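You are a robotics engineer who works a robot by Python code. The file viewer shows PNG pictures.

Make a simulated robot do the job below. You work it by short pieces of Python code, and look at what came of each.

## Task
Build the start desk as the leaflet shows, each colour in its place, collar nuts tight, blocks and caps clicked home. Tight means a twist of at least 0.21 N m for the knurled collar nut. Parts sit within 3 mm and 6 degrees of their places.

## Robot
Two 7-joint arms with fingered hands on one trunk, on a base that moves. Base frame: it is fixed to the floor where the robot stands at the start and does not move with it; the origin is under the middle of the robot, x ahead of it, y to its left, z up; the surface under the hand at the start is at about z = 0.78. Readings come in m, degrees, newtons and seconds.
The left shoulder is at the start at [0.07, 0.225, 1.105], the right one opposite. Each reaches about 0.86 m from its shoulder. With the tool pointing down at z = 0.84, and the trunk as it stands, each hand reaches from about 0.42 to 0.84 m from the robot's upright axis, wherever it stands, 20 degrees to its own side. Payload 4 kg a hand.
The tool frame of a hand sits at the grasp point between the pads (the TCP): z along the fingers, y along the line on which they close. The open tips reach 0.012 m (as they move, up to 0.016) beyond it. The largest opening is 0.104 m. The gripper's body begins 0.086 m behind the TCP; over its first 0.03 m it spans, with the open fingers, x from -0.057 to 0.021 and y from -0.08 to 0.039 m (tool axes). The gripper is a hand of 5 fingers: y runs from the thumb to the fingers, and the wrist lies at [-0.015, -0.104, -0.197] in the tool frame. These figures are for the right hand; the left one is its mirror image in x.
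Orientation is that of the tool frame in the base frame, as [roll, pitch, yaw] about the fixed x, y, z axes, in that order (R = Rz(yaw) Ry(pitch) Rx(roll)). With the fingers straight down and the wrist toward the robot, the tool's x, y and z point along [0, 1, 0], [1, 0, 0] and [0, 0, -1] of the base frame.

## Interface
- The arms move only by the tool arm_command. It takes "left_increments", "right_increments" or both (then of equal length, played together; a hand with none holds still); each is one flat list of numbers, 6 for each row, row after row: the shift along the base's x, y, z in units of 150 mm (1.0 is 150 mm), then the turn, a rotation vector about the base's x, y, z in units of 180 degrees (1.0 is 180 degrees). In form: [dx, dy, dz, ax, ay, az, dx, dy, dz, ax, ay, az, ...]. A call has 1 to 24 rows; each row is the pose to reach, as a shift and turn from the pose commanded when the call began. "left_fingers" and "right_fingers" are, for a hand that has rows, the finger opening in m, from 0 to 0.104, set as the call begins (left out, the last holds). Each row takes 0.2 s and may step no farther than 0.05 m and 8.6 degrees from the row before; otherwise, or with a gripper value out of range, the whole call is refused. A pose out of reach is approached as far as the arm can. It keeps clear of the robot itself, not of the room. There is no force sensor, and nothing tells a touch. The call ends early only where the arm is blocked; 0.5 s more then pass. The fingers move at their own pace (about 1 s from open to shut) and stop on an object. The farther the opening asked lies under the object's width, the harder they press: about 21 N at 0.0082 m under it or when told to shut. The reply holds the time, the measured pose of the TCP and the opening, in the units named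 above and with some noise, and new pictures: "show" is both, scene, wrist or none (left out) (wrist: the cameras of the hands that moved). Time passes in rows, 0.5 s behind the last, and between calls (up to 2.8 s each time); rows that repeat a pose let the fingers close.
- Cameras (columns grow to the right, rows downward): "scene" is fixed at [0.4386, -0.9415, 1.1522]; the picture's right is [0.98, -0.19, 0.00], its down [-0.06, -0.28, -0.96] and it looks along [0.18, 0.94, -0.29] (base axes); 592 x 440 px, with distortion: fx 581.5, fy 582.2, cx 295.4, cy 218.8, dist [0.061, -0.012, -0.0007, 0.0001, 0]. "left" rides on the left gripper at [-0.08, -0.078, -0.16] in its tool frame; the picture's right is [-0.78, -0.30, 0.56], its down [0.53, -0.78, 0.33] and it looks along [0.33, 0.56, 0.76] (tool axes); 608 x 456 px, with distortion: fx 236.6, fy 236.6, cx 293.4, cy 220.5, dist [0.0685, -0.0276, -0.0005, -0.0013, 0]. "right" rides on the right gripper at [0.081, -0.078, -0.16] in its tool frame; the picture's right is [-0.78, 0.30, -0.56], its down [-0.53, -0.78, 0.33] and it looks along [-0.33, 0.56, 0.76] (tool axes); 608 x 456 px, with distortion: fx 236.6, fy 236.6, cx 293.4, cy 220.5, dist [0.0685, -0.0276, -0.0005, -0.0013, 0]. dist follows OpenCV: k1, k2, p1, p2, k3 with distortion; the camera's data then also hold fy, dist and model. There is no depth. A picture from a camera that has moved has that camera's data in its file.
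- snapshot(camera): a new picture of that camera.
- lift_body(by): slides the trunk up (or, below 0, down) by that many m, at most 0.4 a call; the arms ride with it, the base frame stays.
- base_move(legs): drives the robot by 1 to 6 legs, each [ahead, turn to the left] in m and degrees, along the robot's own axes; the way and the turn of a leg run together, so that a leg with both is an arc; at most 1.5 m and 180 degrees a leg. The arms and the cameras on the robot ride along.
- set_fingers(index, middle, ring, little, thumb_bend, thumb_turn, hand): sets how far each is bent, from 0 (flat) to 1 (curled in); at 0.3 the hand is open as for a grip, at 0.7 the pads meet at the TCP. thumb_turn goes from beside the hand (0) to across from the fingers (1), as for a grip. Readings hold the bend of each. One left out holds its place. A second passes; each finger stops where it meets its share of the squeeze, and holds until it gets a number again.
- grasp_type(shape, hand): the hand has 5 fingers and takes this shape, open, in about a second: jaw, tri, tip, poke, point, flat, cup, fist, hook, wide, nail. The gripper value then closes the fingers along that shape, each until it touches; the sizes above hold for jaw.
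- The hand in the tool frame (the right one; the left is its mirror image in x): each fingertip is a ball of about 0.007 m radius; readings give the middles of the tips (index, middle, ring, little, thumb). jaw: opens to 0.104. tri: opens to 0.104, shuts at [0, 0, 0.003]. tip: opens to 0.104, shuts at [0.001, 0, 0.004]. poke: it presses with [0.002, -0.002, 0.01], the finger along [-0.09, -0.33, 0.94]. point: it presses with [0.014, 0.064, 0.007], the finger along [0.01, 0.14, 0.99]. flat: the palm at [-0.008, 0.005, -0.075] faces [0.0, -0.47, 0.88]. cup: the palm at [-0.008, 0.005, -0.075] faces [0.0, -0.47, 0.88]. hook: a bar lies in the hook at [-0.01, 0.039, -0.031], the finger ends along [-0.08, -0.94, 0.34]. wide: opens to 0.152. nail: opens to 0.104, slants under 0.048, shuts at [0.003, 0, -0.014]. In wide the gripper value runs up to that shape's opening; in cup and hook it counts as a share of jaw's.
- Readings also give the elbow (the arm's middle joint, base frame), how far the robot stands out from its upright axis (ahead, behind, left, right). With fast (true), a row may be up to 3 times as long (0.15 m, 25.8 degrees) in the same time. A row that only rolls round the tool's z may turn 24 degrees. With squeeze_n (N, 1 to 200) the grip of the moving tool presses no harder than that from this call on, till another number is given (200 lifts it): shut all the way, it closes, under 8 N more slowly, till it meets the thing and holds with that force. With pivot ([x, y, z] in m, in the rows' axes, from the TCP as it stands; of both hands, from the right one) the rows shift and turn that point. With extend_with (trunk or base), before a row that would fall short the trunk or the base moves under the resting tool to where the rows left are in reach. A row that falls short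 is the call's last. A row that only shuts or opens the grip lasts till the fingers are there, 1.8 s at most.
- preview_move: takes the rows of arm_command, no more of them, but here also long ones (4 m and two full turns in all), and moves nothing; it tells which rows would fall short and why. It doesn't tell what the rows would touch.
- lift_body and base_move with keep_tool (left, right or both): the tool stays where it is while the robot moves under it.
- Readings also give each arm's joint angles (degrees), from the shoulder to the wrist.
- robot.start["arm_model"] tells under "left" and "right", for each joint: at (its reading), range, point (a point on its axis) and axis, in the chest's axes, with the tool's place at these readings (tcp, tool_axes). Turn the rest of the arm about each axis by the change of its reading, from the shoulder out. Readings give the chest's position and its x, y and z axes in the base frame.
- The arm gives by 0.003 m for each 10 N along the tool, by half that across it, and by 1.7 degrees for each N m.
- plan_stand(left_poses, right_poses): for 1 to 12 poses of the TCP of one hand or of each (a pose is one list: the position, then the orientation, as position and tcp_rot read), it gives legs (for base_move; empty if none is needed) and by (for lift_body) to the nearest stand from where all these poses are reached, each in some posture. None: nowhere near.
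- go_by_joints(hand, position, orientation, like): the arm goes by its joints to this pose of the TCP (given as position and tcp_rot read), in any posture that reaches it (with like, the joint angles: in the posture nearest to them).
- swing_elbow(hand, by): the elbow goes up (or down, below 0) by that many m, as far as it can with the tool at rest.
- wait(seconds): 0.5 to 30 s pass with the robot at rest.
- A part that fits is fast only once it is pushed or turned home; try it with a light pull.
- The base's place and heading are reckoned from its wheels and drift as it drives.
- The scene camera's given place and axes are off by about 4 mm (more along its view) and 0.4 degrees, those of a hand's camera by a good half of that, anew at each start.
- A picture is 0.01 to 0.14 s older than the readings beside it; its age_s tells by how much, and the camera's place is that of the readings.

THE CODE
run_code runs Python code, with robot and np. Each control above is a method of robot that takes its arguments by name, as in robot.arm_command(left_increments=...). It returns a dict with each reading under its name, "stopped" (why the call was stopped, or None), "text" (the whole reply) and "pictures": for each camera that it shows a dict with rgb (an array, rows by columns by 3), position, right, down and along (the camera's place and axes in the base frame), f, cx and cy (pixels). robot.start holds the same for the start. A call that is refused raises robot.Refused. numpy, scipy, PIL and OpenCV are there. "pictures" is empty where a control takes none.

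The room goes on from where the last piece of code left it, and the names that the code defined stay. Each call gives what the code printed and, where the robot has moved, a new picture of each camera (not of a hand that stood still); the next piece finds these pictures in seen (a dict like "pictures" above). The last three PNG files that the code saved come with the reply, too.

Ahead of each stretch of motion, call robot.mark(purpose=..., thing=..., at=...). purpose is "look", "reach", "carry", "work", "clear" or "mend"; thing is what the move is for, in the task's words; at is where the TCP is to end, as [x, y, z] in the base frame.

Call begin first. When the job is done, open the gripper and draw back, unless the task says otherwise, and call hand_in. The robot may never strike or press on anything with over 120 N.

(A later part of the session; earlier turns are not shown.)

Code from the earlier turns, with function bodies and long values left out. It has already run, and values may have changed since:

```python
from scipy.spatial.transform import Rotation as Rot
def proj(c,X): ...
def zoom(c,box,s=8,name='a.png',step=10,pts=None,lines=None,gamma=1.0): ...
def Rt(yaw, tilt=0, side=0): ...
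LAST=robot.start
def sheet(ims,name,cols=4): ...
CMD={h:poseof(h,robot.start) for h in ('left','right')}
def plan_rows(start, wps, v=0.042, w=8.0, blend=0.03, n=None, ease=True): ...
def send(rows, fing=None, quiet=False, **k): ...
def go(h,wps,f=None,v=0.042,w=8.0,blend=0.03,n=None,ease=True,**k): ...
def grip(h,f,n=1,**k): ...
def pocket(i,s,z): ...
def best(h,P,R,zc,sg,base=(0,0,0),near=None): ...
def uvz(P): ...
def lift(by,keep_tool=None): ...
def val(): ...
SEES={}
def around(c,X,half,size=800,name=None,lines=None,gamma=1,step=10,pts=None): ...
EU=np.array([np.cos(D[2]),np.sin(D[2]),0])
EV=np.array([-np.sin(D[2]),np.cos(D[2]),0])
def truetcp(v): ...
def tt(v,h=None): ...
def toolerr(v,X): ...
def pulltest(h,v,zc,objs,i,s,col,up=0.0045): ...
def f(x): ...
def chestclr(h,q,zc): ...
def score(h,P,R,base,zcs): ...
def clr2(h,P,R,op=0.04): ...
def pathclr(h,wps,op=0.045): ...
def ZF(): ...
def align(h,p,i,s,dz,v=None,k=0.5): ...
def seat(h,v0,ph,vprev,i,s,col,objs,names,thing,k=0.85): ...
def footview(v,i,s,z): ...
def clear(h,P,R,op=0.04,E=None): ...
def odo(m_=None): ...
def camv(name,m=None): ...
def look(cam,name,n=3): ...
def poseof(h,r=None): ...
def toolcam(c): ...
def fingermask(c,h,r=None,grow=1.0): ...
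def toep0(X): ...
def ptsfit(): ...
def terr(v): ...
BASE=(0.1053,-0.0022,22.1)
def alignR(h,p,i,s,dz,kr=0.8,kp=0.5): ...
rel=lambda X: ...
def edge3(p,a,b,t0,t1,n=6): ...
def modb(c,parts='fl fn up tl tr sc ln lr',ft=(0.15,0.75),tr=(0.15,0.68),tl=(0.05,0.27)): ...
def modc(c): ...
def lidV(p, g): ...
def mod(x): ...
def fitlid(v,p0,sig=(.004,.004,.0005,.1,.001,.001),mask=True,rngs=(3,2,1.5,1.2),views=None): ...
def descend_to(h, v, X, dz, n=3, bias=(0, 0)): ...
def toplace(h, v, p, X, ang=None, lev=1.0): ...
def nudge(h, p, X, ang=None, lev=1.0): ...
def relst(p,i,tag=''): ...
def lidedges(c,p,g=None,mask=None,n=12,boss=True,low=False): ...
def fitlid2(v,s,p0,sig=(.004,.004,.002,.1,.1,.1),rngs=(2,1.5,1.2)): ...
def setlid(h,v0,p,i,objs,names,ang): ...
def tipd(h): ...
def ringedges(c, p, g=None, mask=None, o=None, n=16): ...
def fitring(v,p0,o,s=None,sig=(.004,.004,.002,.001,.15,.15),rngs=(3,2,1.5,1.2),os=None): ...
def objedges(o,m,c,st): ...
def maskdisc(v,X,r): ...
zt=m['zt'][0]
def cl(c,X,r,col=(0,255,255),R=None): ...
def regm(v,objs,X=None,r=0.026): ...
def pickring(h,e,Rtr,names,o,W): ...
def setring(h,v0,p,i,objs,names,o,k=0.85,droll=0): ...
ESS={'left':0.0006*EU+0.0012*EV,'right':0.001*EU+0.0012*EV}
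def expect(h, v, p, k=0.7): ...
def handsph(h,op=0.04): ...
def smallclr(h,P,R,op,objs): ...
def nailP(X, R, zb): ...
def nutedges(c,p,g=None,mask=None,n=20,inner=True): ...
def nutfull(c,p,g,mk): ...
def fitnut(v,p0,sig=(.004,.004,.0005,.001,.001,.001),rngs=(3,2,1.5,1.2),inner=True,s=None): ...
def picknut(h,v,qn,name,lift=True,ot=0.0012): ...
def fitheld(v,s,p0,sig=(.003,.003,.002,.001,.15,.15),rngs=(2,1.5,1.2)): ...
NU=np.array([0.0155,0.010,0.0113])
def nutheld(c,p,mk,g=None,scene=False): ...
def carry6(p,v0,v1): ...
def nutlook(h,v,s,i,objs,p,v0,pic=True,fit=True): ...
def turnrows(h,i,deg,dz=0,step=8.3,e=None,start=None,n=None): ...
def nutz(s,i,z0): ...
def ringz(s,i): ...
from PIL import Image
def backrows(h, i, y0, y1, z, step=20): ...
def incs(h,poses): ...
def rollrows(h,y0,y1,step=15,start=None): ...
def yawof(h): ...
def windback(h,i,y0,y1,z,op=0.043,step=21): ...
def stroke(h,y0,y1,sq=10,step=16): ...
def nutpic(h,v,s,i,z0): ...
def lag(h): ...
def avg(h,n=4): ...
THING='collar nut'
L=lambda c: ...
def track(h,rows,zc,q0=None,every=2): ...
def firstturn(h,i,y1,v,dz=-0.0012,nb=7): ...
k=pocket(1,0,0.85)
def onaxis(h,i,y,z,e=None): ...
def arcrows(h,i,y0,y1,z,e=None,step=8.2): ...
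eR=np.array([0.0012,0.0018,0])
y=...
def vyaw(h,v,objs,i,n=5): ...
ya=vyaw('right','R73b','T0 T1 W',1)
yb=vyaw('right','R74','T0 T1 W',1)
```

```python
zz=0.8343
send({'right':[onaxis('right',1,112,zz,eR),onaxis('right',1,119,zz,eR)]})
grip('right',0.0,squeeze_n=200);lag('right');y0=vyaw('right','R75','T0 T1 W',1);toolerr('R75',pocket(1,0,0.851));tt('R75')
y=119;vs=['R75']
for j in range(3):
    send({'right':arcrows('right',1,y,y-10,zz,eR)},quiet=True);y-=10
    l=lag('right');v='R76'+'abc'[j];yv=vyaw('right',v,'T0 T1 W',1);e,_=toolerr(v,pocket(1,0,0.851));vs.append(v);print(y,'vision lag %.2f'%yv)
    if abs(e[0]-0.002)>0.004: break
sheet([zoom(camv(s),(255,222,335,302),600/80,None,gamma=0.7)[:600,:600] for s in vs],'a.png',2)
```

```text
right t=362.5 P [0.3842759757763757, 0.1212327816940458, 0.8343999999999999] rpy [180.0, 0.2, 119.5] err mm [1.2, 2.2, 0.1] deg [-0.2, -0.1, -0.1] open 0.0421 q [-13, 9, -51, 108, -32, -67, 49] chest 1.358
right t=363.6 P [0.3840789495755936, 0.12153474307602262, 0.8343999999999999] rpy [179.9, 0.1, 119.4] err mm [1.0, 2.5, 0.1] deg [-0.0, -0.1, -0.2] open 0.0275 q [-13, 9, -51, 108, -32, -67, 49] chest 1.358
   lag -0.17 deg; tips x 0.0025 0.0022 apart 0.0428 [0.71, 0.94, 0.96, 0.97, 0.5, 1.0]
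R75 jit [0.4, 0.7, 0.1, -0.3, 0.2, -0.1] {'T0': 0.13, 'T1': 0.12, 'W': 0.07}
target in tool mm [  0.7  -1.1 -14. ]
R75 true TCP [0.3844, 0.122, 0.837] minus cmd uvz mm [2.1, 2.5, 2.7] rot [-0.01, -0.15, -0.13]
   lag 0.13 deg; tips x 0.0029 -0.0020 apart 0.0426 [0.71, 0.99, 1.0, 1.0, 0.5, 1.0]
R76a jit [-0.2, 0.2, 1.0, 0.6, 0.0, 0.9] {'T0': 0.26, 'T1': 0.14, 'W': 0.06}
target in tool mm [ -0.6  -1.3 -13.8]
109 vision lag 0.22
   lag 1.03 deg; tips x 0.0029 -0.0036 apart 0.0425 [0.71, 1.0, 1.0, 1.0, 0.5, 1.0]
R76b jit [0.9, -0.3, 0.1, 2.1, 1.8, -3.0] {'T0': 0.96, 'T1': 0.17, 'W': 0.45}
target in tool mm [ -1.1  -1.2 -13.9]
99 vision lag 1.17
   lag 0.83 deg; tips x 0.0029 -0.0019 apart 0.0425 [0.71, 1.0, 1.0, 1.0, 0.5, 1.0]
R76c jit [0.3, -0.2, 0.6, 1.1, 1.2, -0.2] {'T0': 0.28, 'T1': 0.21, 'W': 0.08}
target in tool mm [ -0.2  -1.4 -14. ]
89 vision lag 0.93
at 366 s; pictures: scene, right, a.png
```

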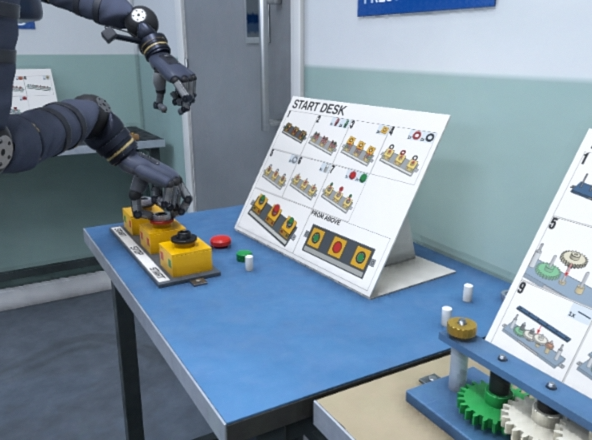

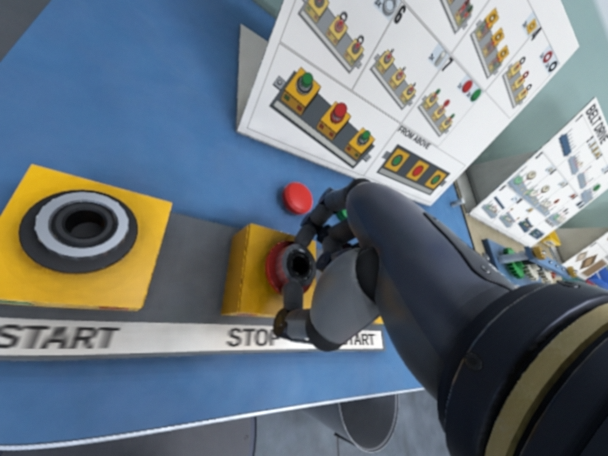

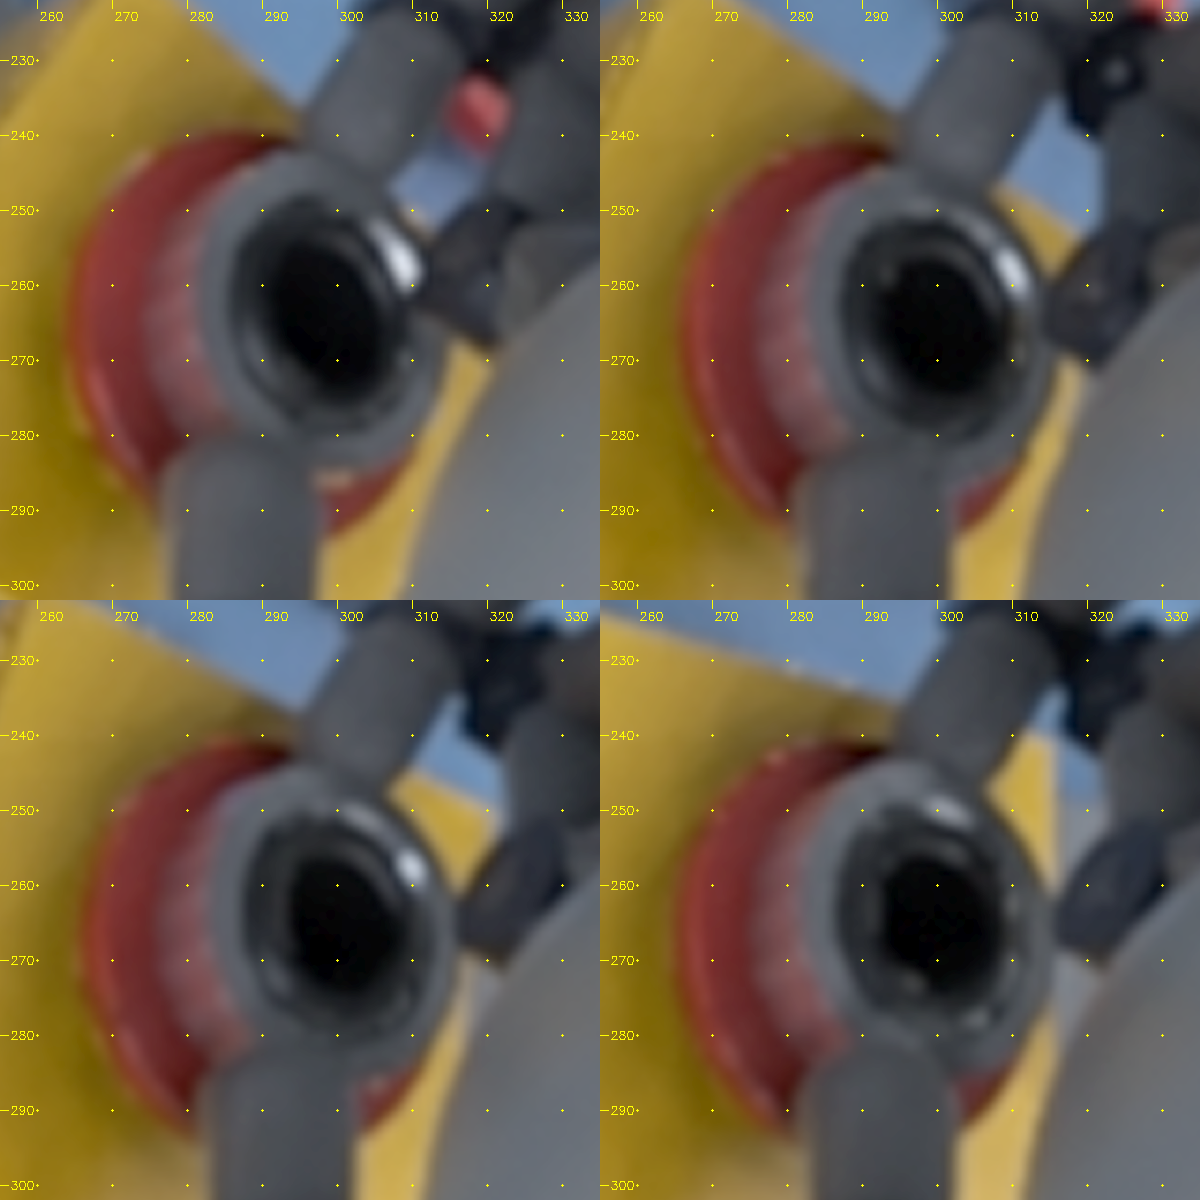

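```python
m=val();res=[]
for zc in (1.25,1.22,1.18,1.14):
    for y in range(120,215,10):
        for sd in (-6,-10,-14,-18,-22):
            R=Rt(y,0,sd);P=nailP(m['n2'],R,zt-0.001);c0=clear('right',P,R,0.042)
            if c0['wall'][0]<0.004: continue
            b=best('right',P,R,zc,-1,BASE)
            if b is None: continue
            cc=clear('right',P,R,0.042,b[1]);s=smallclr('right',P,R,0.042,'p2 p3')
            res.append((min(cc['wall'][0],cc['leaf'][0]-0.008,cc['belt'][0]-0.008,s['p3'],s['p2']),zc,y,sd,np.round(b[0]).astype(int).tolist(),{k:v[0] for k,v in cc.items()},s))
for sd in (-6,-10,-14,-18,-22):
    for r_ in sorted([r_ for r_ in res if r_[3]==sd],key=lambda r:(-round(r[0],3),-r[1]))[:5]: print(r_)
```

```text
(-0.015, 1.18, 150, -6, [56, 33, -13, 21, 64, -63, -78], {'leaf': 0.069, 'belt': -0.007, 'wall': 0.004}, {'p2': 0.091, 'p3': 0.044})
(-0.015, 1.14, 150, -6, [55, 40, -26, 33, 75, -64, -68], {'leaf': 0.069, 'belt': -0.007, 'wall': 0.004}, {'p2': 0.091, 'p3': 0.044})
(0.004, 1.25, 140, -10, [50, 29, -4, 18, 56, -48, -76], {'leaf': 0.038, 'belt': 0.019, 'wall': 0.004}, {'p2': 0.085, 'p3': 0.033})
(0.004, 1.22, 140, -10, [46, 34, -17, 33, 64, -51, -64], {'leaf': 0.038, 'belt': 0.019, 'wall': 0.004}, {'p2': 0.085, 'p3': 0.033})
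(0.004, 1.18, 140, -10, [45, 39, -23, 43, 66, -54, -55], {'leaf': 0.038, 'belt': 0.019, 'wall': 0.004}, {'p2': 0.085, 'p3': 0.033})
(0.004, 1.14, 140, -10, [47, 44, -30, 49, 70, -55, -48], {'leaf': 0.038, 'belt': 0.019, 'wall': 0.004}, {'p2': 0.085, 'p3': 0.033})
(-0.004, 1.18, 150, -10, [50, 36, -17, 33, 68, -60, -73], {'leaf': 0.062, 'belt': 0.004, 'wall': 0.006}, {'p2': 0.088, 'p3': 0.04})
(0.006999999999999999, 1.22, 150, -14, [47, 34, -17, 30, 69, -52, -78], {'leaf': 0.055, 'belt': 0.015, 'wall': 0.008}, {'p2': 0.086, 'p3': 0.037})
(0.006999999999999999, 1.18, 150, -14, [46, 39, -23, 41, 71, -55, -69], {'leaf': 0.055, 'belt': 0.015, 'wall': 0.008}, {'p2': 0.086, 'p3': 0.037})
(0.006999999999999999, 1.14, 150, -14, [48, 44, -30, 48, 75, -56, -62], {'leaf': 0.055, 'belt': 0.015, 'wall': 0.008}, {'p2': 0.086, 'p3': 0.037})
(0.006, 1.25, 140, -14, [45, 32, -17, 30, 63, -44, -67], {'leaf': 0.03, 'belt': 0.029, 'wall': 0.006}, {'p2': 0.084, 'p3': 0.03})
(0.006, 1.22, 140, -14, [43, 37, -23, 39, 65, -46, -58], {'leaf': 0.03, 'belt': 0.029, 'wall': 0.006}, {'p2': 0.084, 'p3': 0.03})
(0.01, 1.25, 150, -18, [45, 31, -10, 27, 63, -47, -85], {'leaf': 0.049, 'belt': 0.025, 'wall': 0.01}, {'p2': 0.083, 'p3': 0.034})
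(0.01, 1.22, 150, -18, [42, 35, -16, 38, 65, -50, -75], {'leaf': 0.049, 'belt': 0.025, 'wall': 0.01}, {'p2': 0.083, 'p3': 0.034})
(0.01, 1.18, 150, -18, [42, 40, -22, 47, 67, -52, -66], {'leaf': 0.049, 'belt': 0.025, 'wall': 0.01}, {'p2': 0.083, 'p3': 0.034})
(0.01, 1.14, 150, -18, [44, 45, -28, 53, 71, -53, -60], {'leaf': 0.049, 'belt': 0.025, 'wall': 0.01}, {'p2': 0.083, 'p3': 0.034})
(0.007, 1.25, 140, -18, [41, 35, -24, 37, 64, -40, -61], {'leaf': 0.023, 'belt': 0.038, 'wall': 0.007}, {'p2': 0.082, 'p3': 0.027})
(0.013, 1.25, 150, -22, [40, 33, -16, 35, 66, -43, -80], {'leaf': 0.043, 'belt': 0.033, 'wall': 0.013}, {'p2': 0.081, 'p3': 0.029})
(0.013, 1.22, 150, -22, [39, 38, -22, 44, 67, -44, -71], {'leaf': 0.043, 'belt': 0.033, 'wall': 0.013}, {'p2': 0.081, 'p3': 0.029})
(0.013, 1.18, 150, -22, [40, 43, -28, 52, 69, -46, -62], {'leaf': 0.043, 'belt': 0.033, 'wall': 0.013}, {'p2': 0.081, 'p3': 0.029})
(0.013, 1.14, 150, -22, [41, 46, -27, 58, 67, -51, -58], {'leaf': 0.043, 'belt': 0.033, 'wall': 0.013}, {'p2': 0.081, 'p3': 0.029})
(0.011, 1.25, 160, -22, [47, 29, -2, 23, 63, -51, -102], {'leaf': 0.07, 'belt': 0.019, 'wall': 0.013}, {'p2': 0.078, 'p3': 0.033})
at 366 s; pictures: none, as the robot has not moved
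```

```python
Rn2=Rt(148,0,-18);Pn2=nailP(m['n2'],Rn2,zt+0.026)-ESS['right']-0.010*EU
P0,R0=CMD['right']
wp=[(P0+[0,0,0.035],R0),(np.array([0.52,-0.10,0.92]),Rt(110,-6)),(np.array([0.74,-0.26,0.95]),Rt(138,-4,-13)),(Pn2+[0,0,0.14],Rn2)]
rows=plan_rows(CMD['right'],wp,v=0.04,w=8.0,blend=0.025);print(len(rows))
q=np.array(LAST['right_joint angles'])
for P,R in rows[::2]+[rows[-1]]:
    b=best('right',P,R,1.36,-1,BASE,near=q)
    if b is None: print(P.round(3),None);continue
    q=b[0];print(P.round(3),np.round(q).astype(int).tolist(),{k:v for k,v in clear('right',P,R,0.043,b[1]).items()})
for dz in (0.12,0.09,0.06,0.03,0):
    b=best('right',Pn2+[0,0,dz],Rn2,1.22+dz,-1,BASE);print(dz,clear('right',Pn2+[0,0,dz],Rn2,0.043,b[1]))
r=robot.preview_move(right_increments=incs('right',rows[:24]));print(r['text'][:200])
```

```text
20
[0.383 0.118 0.855] [-10, 2, -56, 105, -43, -89, 76] {'leaf': (0.149, 4), 'belt': (0.559, 7), 'wall': (0.386, 4)}
[0.415 0.066 0.882] [-12, 11, -50, 118, -35, -88, 65] {'leaf': (0.151, 4), 'belt': (0.506, 7), 'wall': (0.369, 4)}
[0.456 0.002 0.896] [-8, 27, -45, 127, -17, -85, 62] {'leaf': (0.146, 4), 'belt': (0.438, 7), 'wall': (0.349, 4)}
[ 0.496 -0.062  0.911] [-5, 47, -42, 131, 1, -77, 64] {'leaf': (0.141, 4), 'belt': (0.373, 7), 'wall': (0.329, 4)}
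[ 0.546 -0.119  0.924] [-1, 64, -40, 128, 16, -62, 60] {'leaf': (0.127, 4), 'belt': (0.309, 7), 'wall': (0.3, 4)}
[ 0.608 -0.164  0.932] [5, 72, -40, 120, 27, -49, 47] {'leaf': (0.099, 4), 'belt': (0.244, 7), 'wall': (0.258, 4)}
[ 0.67  -0.209  0.94 ] [8, 75, -38, 109, 43, -39, 23] {'leaf': (0.073, 4), 'belt': (0.181, 7), 'wall': (0.218, 4)}
[ 0.733 -0.253  0.949] [11, 73, -33, 95, 63, -37, -10] {'leaf': (0.071, 4), 'belt': (0.119, 7), 'wall': (0.178, 4)}
[ 0.804 -0.239  0.946] [27, 63, -39, 79, 72, -39, -31] {'leaf': (0.06, 4), 'belt': (0.075, 7), 'wall': (0.111, 4)}
[ 0.878 -0.216  0.942] [38, 48, -34, 57, 74, -45, -55] {'leaf': (0.06, 10), 'belt': (0.052, 3), 'wall': (0.038, 7)}
[ 0.894 -0.211  0.942] [40, 43, -28, 50, 71, -47, -61] {'leaf': (0.065, 10), 'belt': (0.046, 3), 'wall': (0.021, 7)}
0.12 {'leaf': (0.07, 10), 'belt': (0.044, 3), 'wall': (0.021, 7)}
0.09 {'leaf': (0.078, 10), 'belt': (0.044, 3), 'wall': (0.021, 7)}
0.06 {'leaf': (0.082, 21), 'belt': (0.047, 17), 'wall': (0.021, 7)}
0.03 {'leaf': (0.07, 21), 'belt': (0.04, 18), 'wall': (0.021, 7)}
0 {'leaf': (0.059, 21), 'belt': (0.033, 18), 'wall': (0.021, 7)}
every row is in reach
right fingertips at the last pose, as now bent (base frame): [[0.905, -0.179, 0.954], [0.891, -0.196, 1.0], [0.9, -0.204, 1.013], [0.908, -0.211, 1.02], [0.886, -0.217, 0.956]]
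at 366 s; pictures: scene
```

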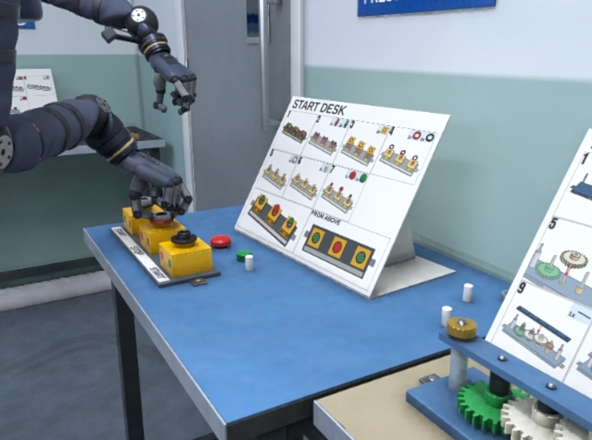

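```python
robot.mark(purpose='clear',thing=THING,at=(P0+[0,0,0.035]).tolist())
grip('right',0.043);print(avg('right',1)[5])
Pn2=nailP(m['n2'],Rn2,zt+0.030)-ESS['right']-0.018*EU
wp=[(P0+[0,0,0.04],R0),(np.array([0.52,-0.10,0.92]),Rt(110,-6)),(np.array([0.74,-0.26,0.95]),Rt(138,-4,-13)),(Pn2+[0,0,0.14],Rn2)]
DEST=pocket(2,0,0.845)
robot.mark(purpose='reach',thing=THING,at=Pn2.tolist())
go('right',wp,v=0.04,blend=0.025)
look('right','R77',3);tt('R77');print(LAST['right_elbow'],clear('right',*CMD['right'],0.043,np.array(LAST['right_elbow'])))
```

```text
right t=367.4 P [0.3841670885454558, 0.1203338136351346, 0.8354999999999999] rpy [179.9, -0.1, 89.6] err mm [1.9, 1.8, 1.2] deg [0.1, -0.1, 0.0] open 0.0438 q [-14, -1, -51, 101, -47, -82, 74] chest 1.359
right t 367.9 pos [2.  2.1 1.2] rot [ 0.2  -0.1   0.03] yaw each [0.03] index [ 1.4 28.8] thumb [  1.3 -29.6]
0.03372678945092477
right t=372.5 P [0.8866066648083399, -0.21214658007970272, 0.9457999999999999] rpy [-179.7, 18.1, 148.8] err mm [-0.2, 1.0, 0.3] deg [-0.3, 0.1, 0.1] open 0.0438 q [38, 46, -29, 54, 72, -48, -59] chest 1.359
R77 true TCP [0.8872, -0.2106, 0.9481] minus cmd uvz mm [1.2, 2.3, 2.6] rot [-0.18, 0.1, 0.24]
[0.4938, -0.3252, 1.1842] {'leaf': (0.062, 10), 'belt': (0.048, 3), 'wall': (0.029, 7)}
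at 372 s; pictures: scene, right
```

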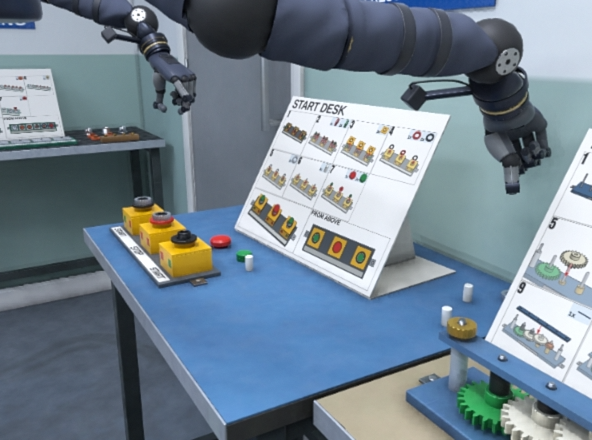

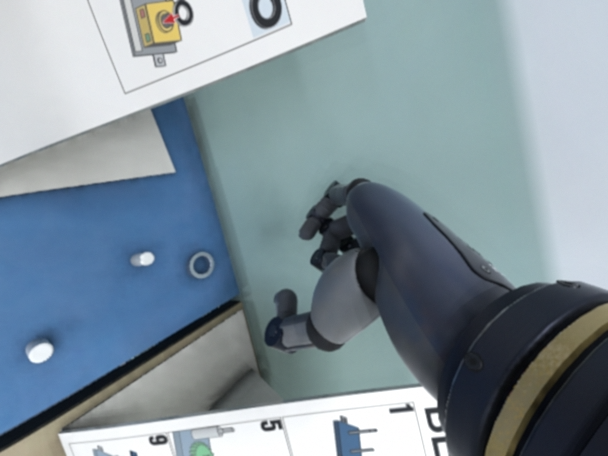

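```python
c=camv('R77');SEES['R77']=[]
def onplane(c,uv,z):
    from scipy.optimize import least_squares
    return least_squares(lambda p:proj(c,np.r_[p,z])-np.array(uv),[0.85,-0.2]).x
for uv in [(201,265),(184,100),(210,190),(238,298)]:
    p=onplane(c,uv,zt+(0.01 if uv==(201,265) else 0));print(uv,p.round(4),uvz(toep0(np.array([np.r_[p,zt]]))).round(4))
lift(-0.14)
look('right','R78',4);SEES['R78']=[];tt('R78');look('scene','S65',4)
qn=fitnut('R78',np.r_[m['n2'],zt+NU[1],0,0,0],sig=(.005,.005,.0005,.001,.001,.001),rngs=(5,3,2,1.5,1.2));toolerr('R78',qn[:3])
c=camv('R78');L=[cl(c,qn[:3],NU[2]),cl(c,qn[:3]-[0,0,NU[1]],NU[0],(255,255,255))]
sheet([around(c,qn[:3],70,size=900,gamma=0.8,lines=L),around(camv('S65'),qn[:3],50,size=900,gamma=0.7)],'a.png',2)
```

```text
(201, 265) [ 0.9011 -0.2048] [[ 0.7904 -0.4788  0.781 ]]
(184, 100) [0.8783 0.0161] [[ 0.8385 -0.2619  0.781 ]]
(210, 190) [ 0.9173 -0.1012] [[ 0.8385 -0.3855  0.781 ]]
(238, 298) [ 0.9655 -0.2538] [[ 0.836  -0.5455  0.781 ]]
left t=374.7 P [0.4089433176782745, 0.4012027305162271, 0.8559999999999999] rpy [179.8, -0.1, 40.7] err mm [-1.1, 1.2, 1.0] deg [-0.1, -0.2, 0.1] open 0.043 q [64, 72, -90, 108, 103, -41, -50] chest 1.221
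right t=374.7 P [0.8883065818319871, -0.21216337629103518, 0.8062999999999999] rpy [-179.7, 18.1, 148.8] err mm [1.5, 1.0, 0.8] deg [-0.3, 0.1, 0.1] open 0.0438 q [38, 46, -30, 54, 72, -47, -59] chest 1.221
R78 true TCP [0.8883, -0.2112, 0.8075] minus cmd uvz mm [2.0, 1.4, 2.0] rot [-0.14, 0.07, 0.12]
fit [0.9007, -0.2047, 0.7916, -0.0, -0.0002, 0.0001] sd [0.0005, 0.0001, 0.0004, 0.001, 0.001, 0.001] n 40 mad 0.40
target in tool mm [-1.8 12.1 17.3]
at 375 s; pictures: scene, right, left, a.png
```

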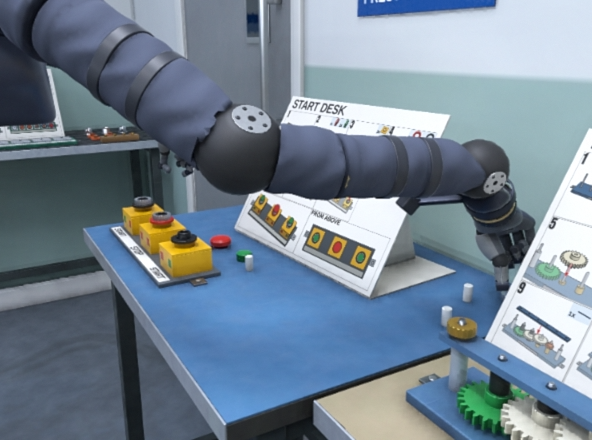

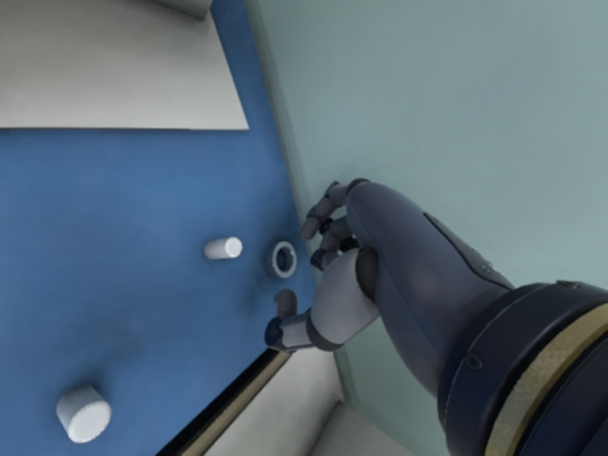

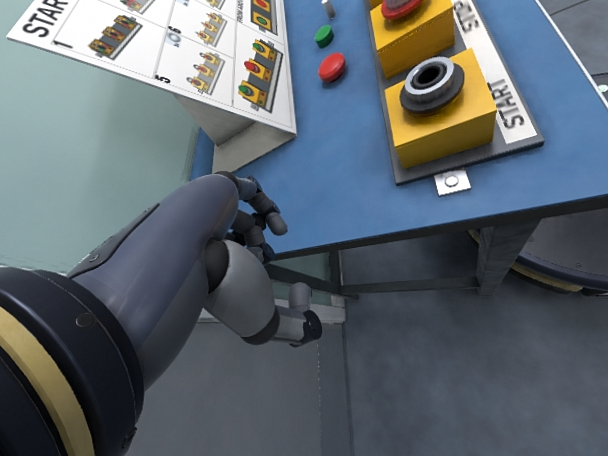

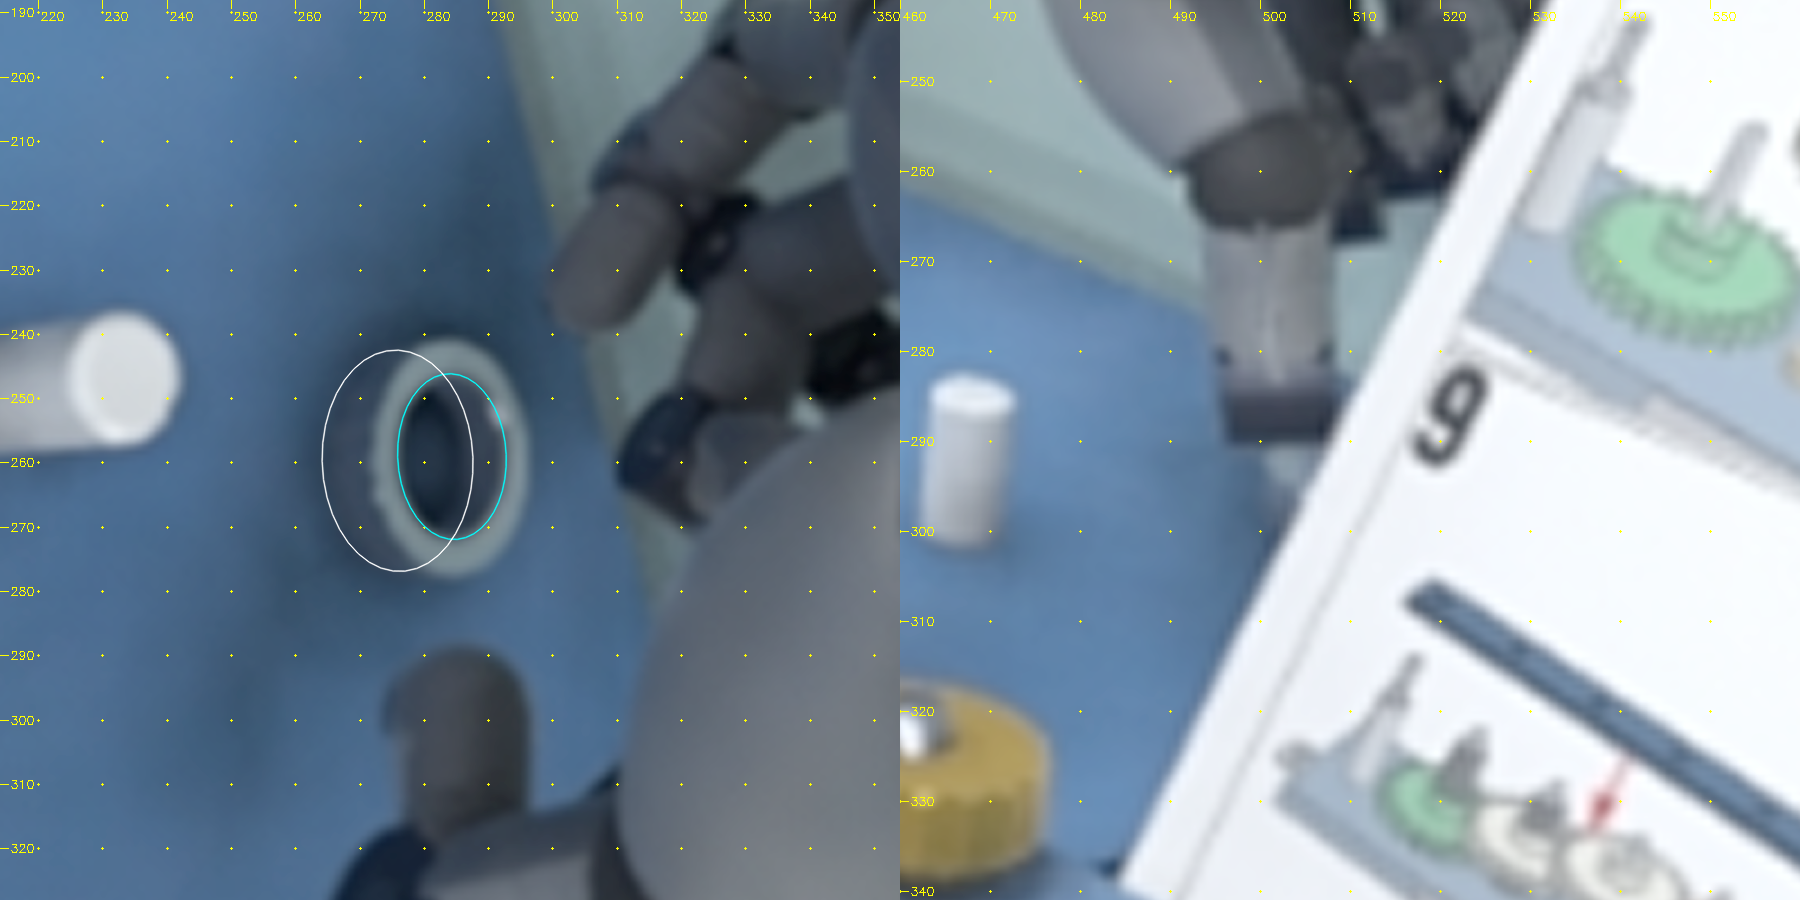

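```python
def edgepts(c,p0,p1,n=14,rng=14):
    im=c['rgb'].astype(float).mean(2);from scipy.ndimage import map_coordinates,gaussian_filter
    im=gaussian_filter(im,1.0);p0,p1=np.array(p0,float),np.array(p1,float);d=(p1-p0)/np.linalg.norm(p1-p0);nn=np.array([-d[1],d[0]]);out=[]
    for t in np.linspace(0,1,n):
        s=np.arange(-rng,rng+.01,0.25);X=p0+(p1-p0)*t+s[:,None]*nn;v=map_coordinates(im,[X[:,1],X[:,0]],order=1)
        mid=(v[:8].mean()+v[-8:].mean())/2;i=np.argmin(np.abs(v-mid));out.append(X[i])
    return np.array(out)
E1=edgepts(camv('R77'),(502,10),(545,240),rng=20);E2=edgepts(camv('S63'),(440,75),(540,79),rng=8)
def res(p):
    o=[]
    for c,E in ((camv('R77'),E1),(camv('S63'),E2)):
        vs=np.linspace(-0.9,0.3,400);X=np.array([p[0]*EU+v*EV+[0,0,p[1]] for v in vs])
        ok=((X-c['position'])@c['along'])>0.08;U=proj(c,X[ok]);k=(np.abs(U[:,0]-300)<400)&(np.abs(U[:,1]-220)<300);U=U[k]
        for e in E:
            i=np.argmin(np.linalg.norm(U-e,axis=1));i=min(i,len(U)-2);d=U[i+1]-U[i];d/=np.linalg.norm(d);o.append((e-U[i])@[-d[1],d[0]])
    return np.array(o)
from scipy.optimize import least_squares
u_n=qn[:3]@EU;print('nut u (room)',u_n,'table edge',u_n+0.0481)
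s=least_squares(res,[u_n+0.06,1.03],loss='soft_l1');print(s.x,'wall from nut',s.x[0]-u_n,np.abs(s.fun).mean())
for y,sd in [(148,-18),(152,-20),(155,-22),(156,-20)]:
    R=Rt(y,0,sd);P=np.r_[qn[:2],zt+0.0075]-R@[0.0015,0,-0.0125];b=best('right',P,R,1.22,-1,BASE);print(y,sd,P.round(4),clear('right',P,R,0.041,b[1]),smallclr('right',P,R,0.042,'p3'))
```

```text
nut u (room) 0.7871353577323491 table edge 0.8352353577323491
Traceback (most recent call last):
  File "code206", line 19, in <module>
    s=least_squares(res,[u_n+0.06,1.03],loss='soft_l1');print(s.x,'wall from nut',s.x[0]-u_n,np.abs(s.fun).mean())
  File "code206", line 15, in res
    i=np.argmin(np.linalg.norm(U-e,axis=1));i=min(i,len(U)-2);d=U[i+1]-U[i];d/=np.linalg.norm(d);o.append((e-U[i])@[-d[1],d[0]])
ValueError: attempt to get argmin of an empty sequence
at 375 s; pictures: none, as the robot has not moved
```

```python
import cv2
def rays(c,E):
    f=c['f'];K=np.array([[f,0,c['cx']],[0,c.get('fy',f),c['cy']],[0,0,1]]);x=cv2.undistortPoints(np.array(E,float).reshape(-1,1,2),K,np.array(c['dist'],float)).reshape(-1,2)
    return x[:,:1]*c['right']+x[:,1:]*c['down']+c['along']
out=[]
for nm,E in (('R77',E1),('S63',E2)):
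    c=camv(nm);Rr=rays(c,E);sl=Rr[:,2]/(Rr@EU);print(nm,E[[0,-1]].round(1).tolist(),sl.round(3),c['position']@EU,c['position'][2]);out.append((np.median(sl),c['position']@EU,c['position'][2]))
(s1,u1,z1),(s2,u2,z2)=out;u=(z2-z1+s1*u1-s2*u2)/(s1-s2);print('wall u',u,'z',z1+s1*(u-u1),'from nut',u-u_n)
for y,sd in [(148,-18),(152,-20),(155,-22),(156,-20)]:
    R=Rt(y,0,sd);P=np.r_[qn[:2],zt+0.0075]-R@[0.0015,0,-0.0125];b=best('right',P,R,1.22,-1,BASE);print(y,sd,P.round(4),clear('right',P,R,0.041,b[1]),smallclr('right',P,R,0.042,'p3'))
Image.fromarray(np.vstack([camv('R77')['rgb'][:440,:592],camv('S63')['rgb']])).save('a.png')
```

```text
R77 [[505.7, 9.3], [546.0, 239.8]] [0.116 0.117 0.116 0.116 0.116 0.117 0.116 0.116 0.117 0.117 0.117 0.117
 0.116 0.117] 0.6334645342510222 1.0743507427883474
S63 [[440.1, 72.8], [540.0, 78.0]] [-0.072 -0.073 -0.072 -0.073 -0.073 -0.072 -0.073 -0.072 -0.072 -0.073
 -0.073 -0.072 -0.073 -0.073] 0.11101666364554377 1.151117796634611
wall u 0.8390999207180323 z 1.0983151698165015 from nut 0.051964562985683194
148 -18 [ 0.9052 -0.2075  0.7771] {'leaf': (0.046, 21), 'belt': (0.027, 18), 'wall': (0.01, 7)} {'p3': 0.035}
152 -20 [ 0.9057 -0.2074  0.7773] {'leaf': (0.053, 21), 'belt': (0.025, 18), 'wall': (0.011, 7)} {'p3': 0.035}
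155 -22 [ 0.9062 -0.2073  0.7775] {'leaf': (0.058, 21), 'belt': (0.025, 18), 'wall': (0.012, 7)} {'p3': 0.034}
156 -20 [ 0.9059 -0.2071  0.7773] {'leaf': (0.063, 21), 'belt': (0.02, 19), 'wall': (0.011, 7)} {'p3': 0.037}
at 375 s; pictures: a.png
```

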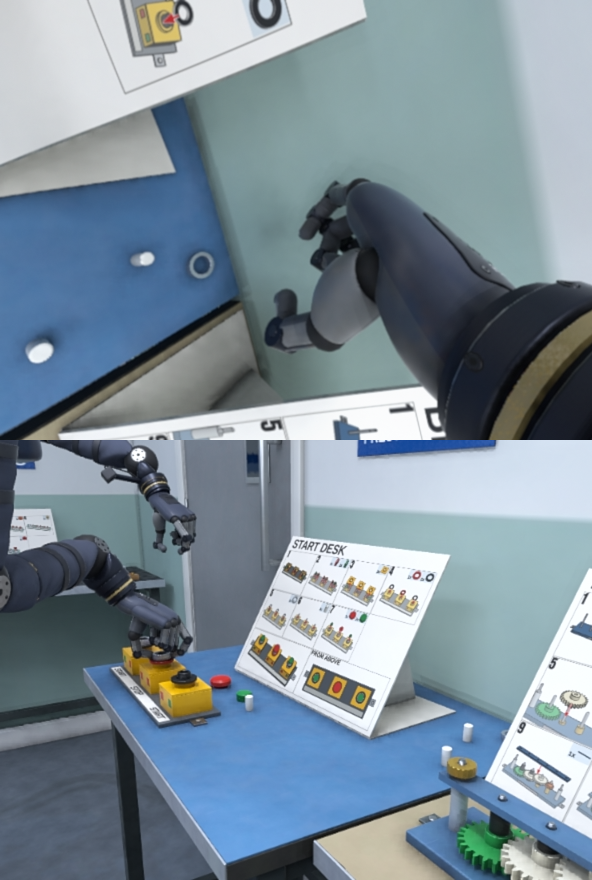

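```python
Rn2=Rt(152,0,-20)
def nutgrip(q,R): return np.r_[q[:2],q[2]-0.0025]-R@[0.0015,0,-0.0125]
e=terr('R78');Pg=nutgrip(qn,Rn2)-e
robot.mark(purpose='reach',thing=THING,at=Pg.tolist())
go('right',[(Pg+[0,0,0.015],Rn2)],f=0.041,n=3)
look('right','R79',4);SEES['R79']=[];tt('R79')
qn=fitnut('R79',qn,sig=(.004,.004,.0005,.001,.001,.001));Pt,Rtr=truetcp('R79');print('to go',((nutgrip(qn,Rtr)-Pt)*1e3).round(1));toolerr('R79',qn[:3])
c=camv('R79');L=[cl(c,qn[:3],NU[2]),cl(c,qn[:3]-[0,0,NU[1]],NU[0],(255,255,255))]
sheet([around(c,qn[:3],100,size=1000,gamma=0.7,lines=L,step=20)],'a.png',1)
```

```text
right t=375.7 P [0.9048423329332256, -0.2086265789377951, 0.7921999999999999] rpy [-180.0, 19.9, 152.4] err mm [0.6, 0.7, 1.3] deg [0.0, 0.1, -0.2] open 0.0411 q [42, 41, -29, 44, 75, -46, -72] chest 1.220
R79 true TCP [0.9049, -0.2077, 0.7929] minus cmd uvz mm [1.1, 1.3, 1.9] rot [-0.09, 0.14, -0.29]
fit [0.8992, -0.2043, 0.7921, -0.0, -0.0004, 0.0002] sd [0.0005, 0.0001, 0.0004, 0.001, 0.001, 0.001] n 34 mad 0.22
to go [ -0.7   0.7 -14.5]
target in tool mm [ 6.5  0.3 -1.5]
at 376 s; pictures: scene, right, a.png
```

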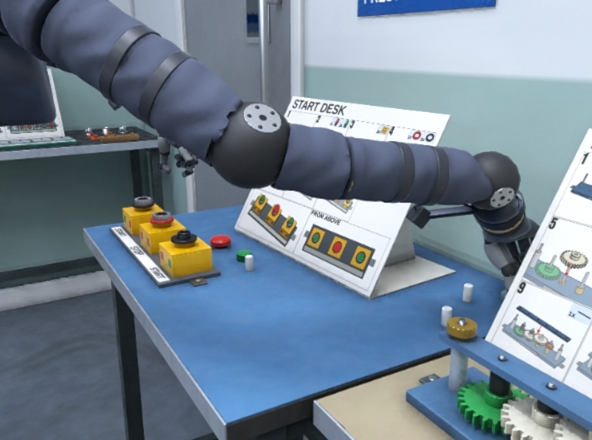

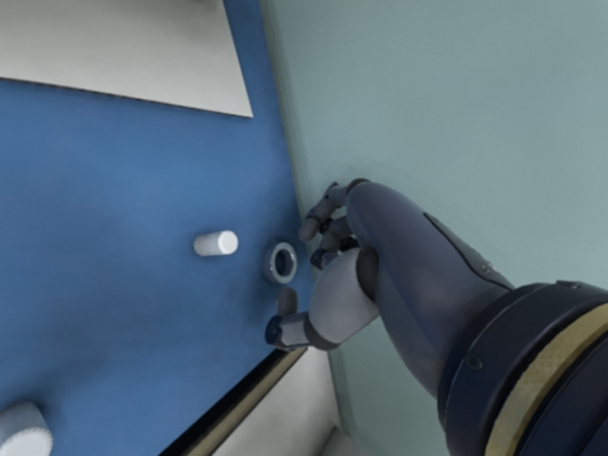

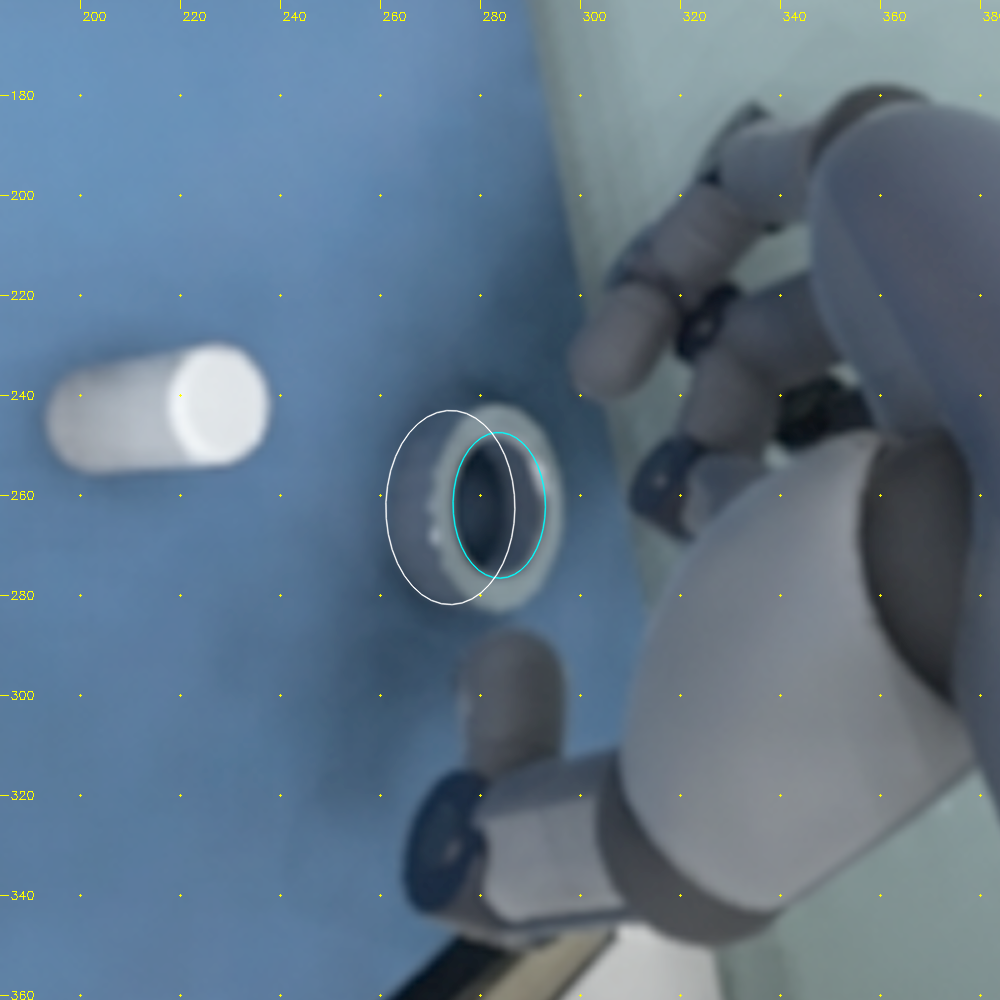

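```python
P,R=CMD['right'];P1=P+(nutgrip(qn,Rtr)-Pt)-[0,0,0.0015]
send({'right':[(P1+[0,0,d],R) for d in (0.008,0.002,0)]});tipd('right')
look('right','R80',4);SEES['R80']=[];tt('R80')
q=fitnut('R80',qn,sig=(.004,.004,.001,.001,.001,.001));Pt,Rtr=truetcp('R80');print('to go',((nutgrip(q,Rtr)-Pt)*1e3).round(1));toolerr('R80',q[:3])
c=camv('R80');L=[cl(c,q[:3],NU[2]),cl(c,q[:3]-[0,0,NU[1]],NU[0],(255,255,255))]
T=np.array(LAST['right_fingertips'])[[0,4]]@Rtr.T+Pt;print(T.round(4),'mid minus nut',((T.mean(0)-q[:3])*1e3).round(1),'in tool x',((T.mean(0)-q[:3])[:2]@Rt(152)[:2,0]*1e3).round(1))
sheet([around(c,q[:3],50,size=1000,gamma=0.7,lines=L)],'a.png',1)
```

```text
right t=376.4 P [0.9044591486684059, -0.20692270986442282, 0.7765999999999998] rpy [-180.0, 19.9, 152.4] err mm [0.9, 1.8, 1.7] deg [0.0, 0.1, -0.2] open 0.0411 q [43, 39, -28, 40, 76, -45, -75] chest 1.220
tips [ 0.0011  0.0264 -0.0146] [ 0.0015 -0.028  -0.0143] apart 0.0544
R80 true TCP [0.9055, -0.2059, 0.7783] minus cmd uvz mm [2.8, 2.0, 3.4] rot [0.01, 0.08, -0.26]
fit [0.9, -0.2037, 0.792, -0.0, -0.0004, 0.0002] sd [0.0009, 0.0001, 0.0007, 0.001, 0.001, 0.001] n 26 mad 0.40
to go [-0.5 -0.4 -0. ]
target in tool mm [  0.9  -0.6 -14.9]
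[[ 0.9127 -0.1798  0.7916]
 [ 0.8867 -0.2276  0.7913]] mid minus nut [-0.3 -0.1 -0.6] in tool x 0.2
at 376 s; pictures: scene, right, a.png
```

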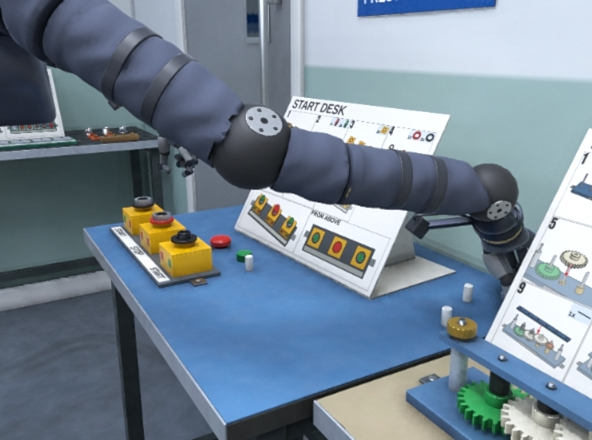

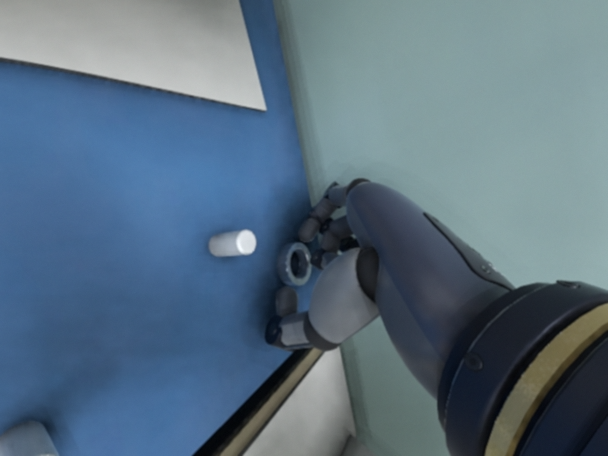

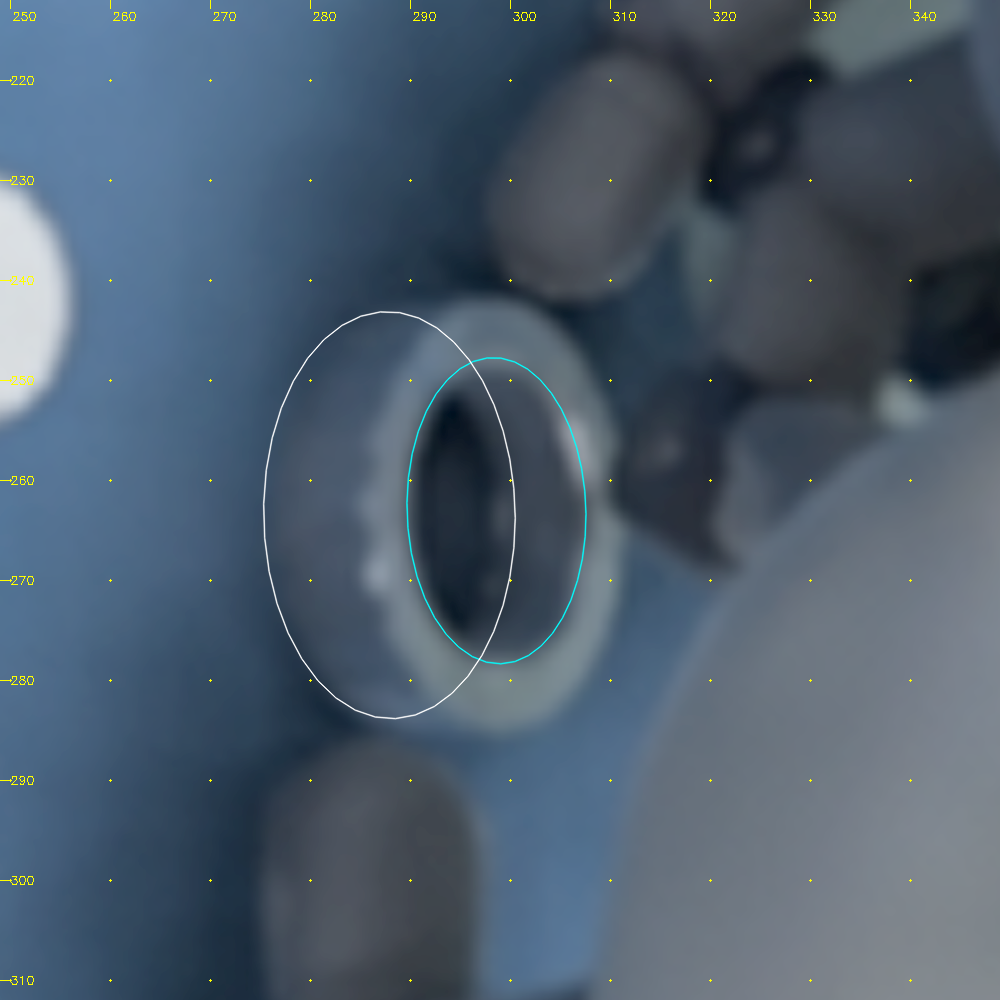

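```python
P2=P1-[0,0,0.0012]
send({'right':[(P2,R)]*1},{'right':0.0},squeeze_n=5)
d=tipd('right')
if d>0.047: grip('right',0.0);d=tipd('right')
if 0.039<d<0.047:
    robot.mark(purpose='carry',thing=THING,at=DEST.tolist())
    send({'right':[(P2+[0,0,dd],R) for dd in (0.006,0.014,0.022)]});tipd('right')
look('right','R81',4);SEES['R81']=[];Pt,Rtr=truetcp('R81')
q=fitheld('R81',None,np.r_[Pt+Rtr@[0.001,-0.001,-0.014],0,0,0],sig=(.002,.002,.001,.001,.15,.15));toolerr('R81',q[:3]);qn2=q
c=camv('R81');Rq=Rot.from_euler('ZYX',q[3:]).as_matrix()
L=[cl(c,q[:3],NU[2]),cl(c,q[:3]-[0,0,NU[1]],NU[0],(255,255,255))]
sheet([around(c,q[:3],40,size=900,gamma=0.7,lines=L),around(c,q[:3],40,size=900,gamma=0.7)],'a.png',2)
```

```text
right t=377.0 P [0.9047749422244211, -0.20532575199710784, 0.7754999999999999] rpy [179.9, 20.0, 152.3] err mm [1.2, 3.4, 1.8] deg [0.1, -0.0, -0.2] open 0.0326 q [43, 39, -28, 39, 76, -45, -76] chest 1.221
tips [ 0.0027  0.0219 -0.0138] [ 0.0016 -0.0239 -0.0147] apart 0.0458
right t=378.2 P [0.9033483342222428, -0.20801178803709694, 0.7955999999999999] rpy [-180.0, 20.0, 152.4] err mm [-0.2, 0.7, -0.1] deg [-0.0, 0.0, -0.2] open 0.0273 q [42, 42, -29, 45, 75, -47, -70] chest 1.220
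tips [ 0.0018  0.0198 -0.0143] [ 0.0019 -0.0232 -0.0144] apart 0.0430
fit [0.9012, -0.2073, 0.8093, -0.0, 0.0233, -0.0806] sd [0.0009, 0.0002, 0.0007, 0.001, 0.0117, 0.0193] n 27 mad 0.21
target in tool mm [ -1.8  -1.1 -12.5]
at 378 s; pictures: scene, right, a.png
```

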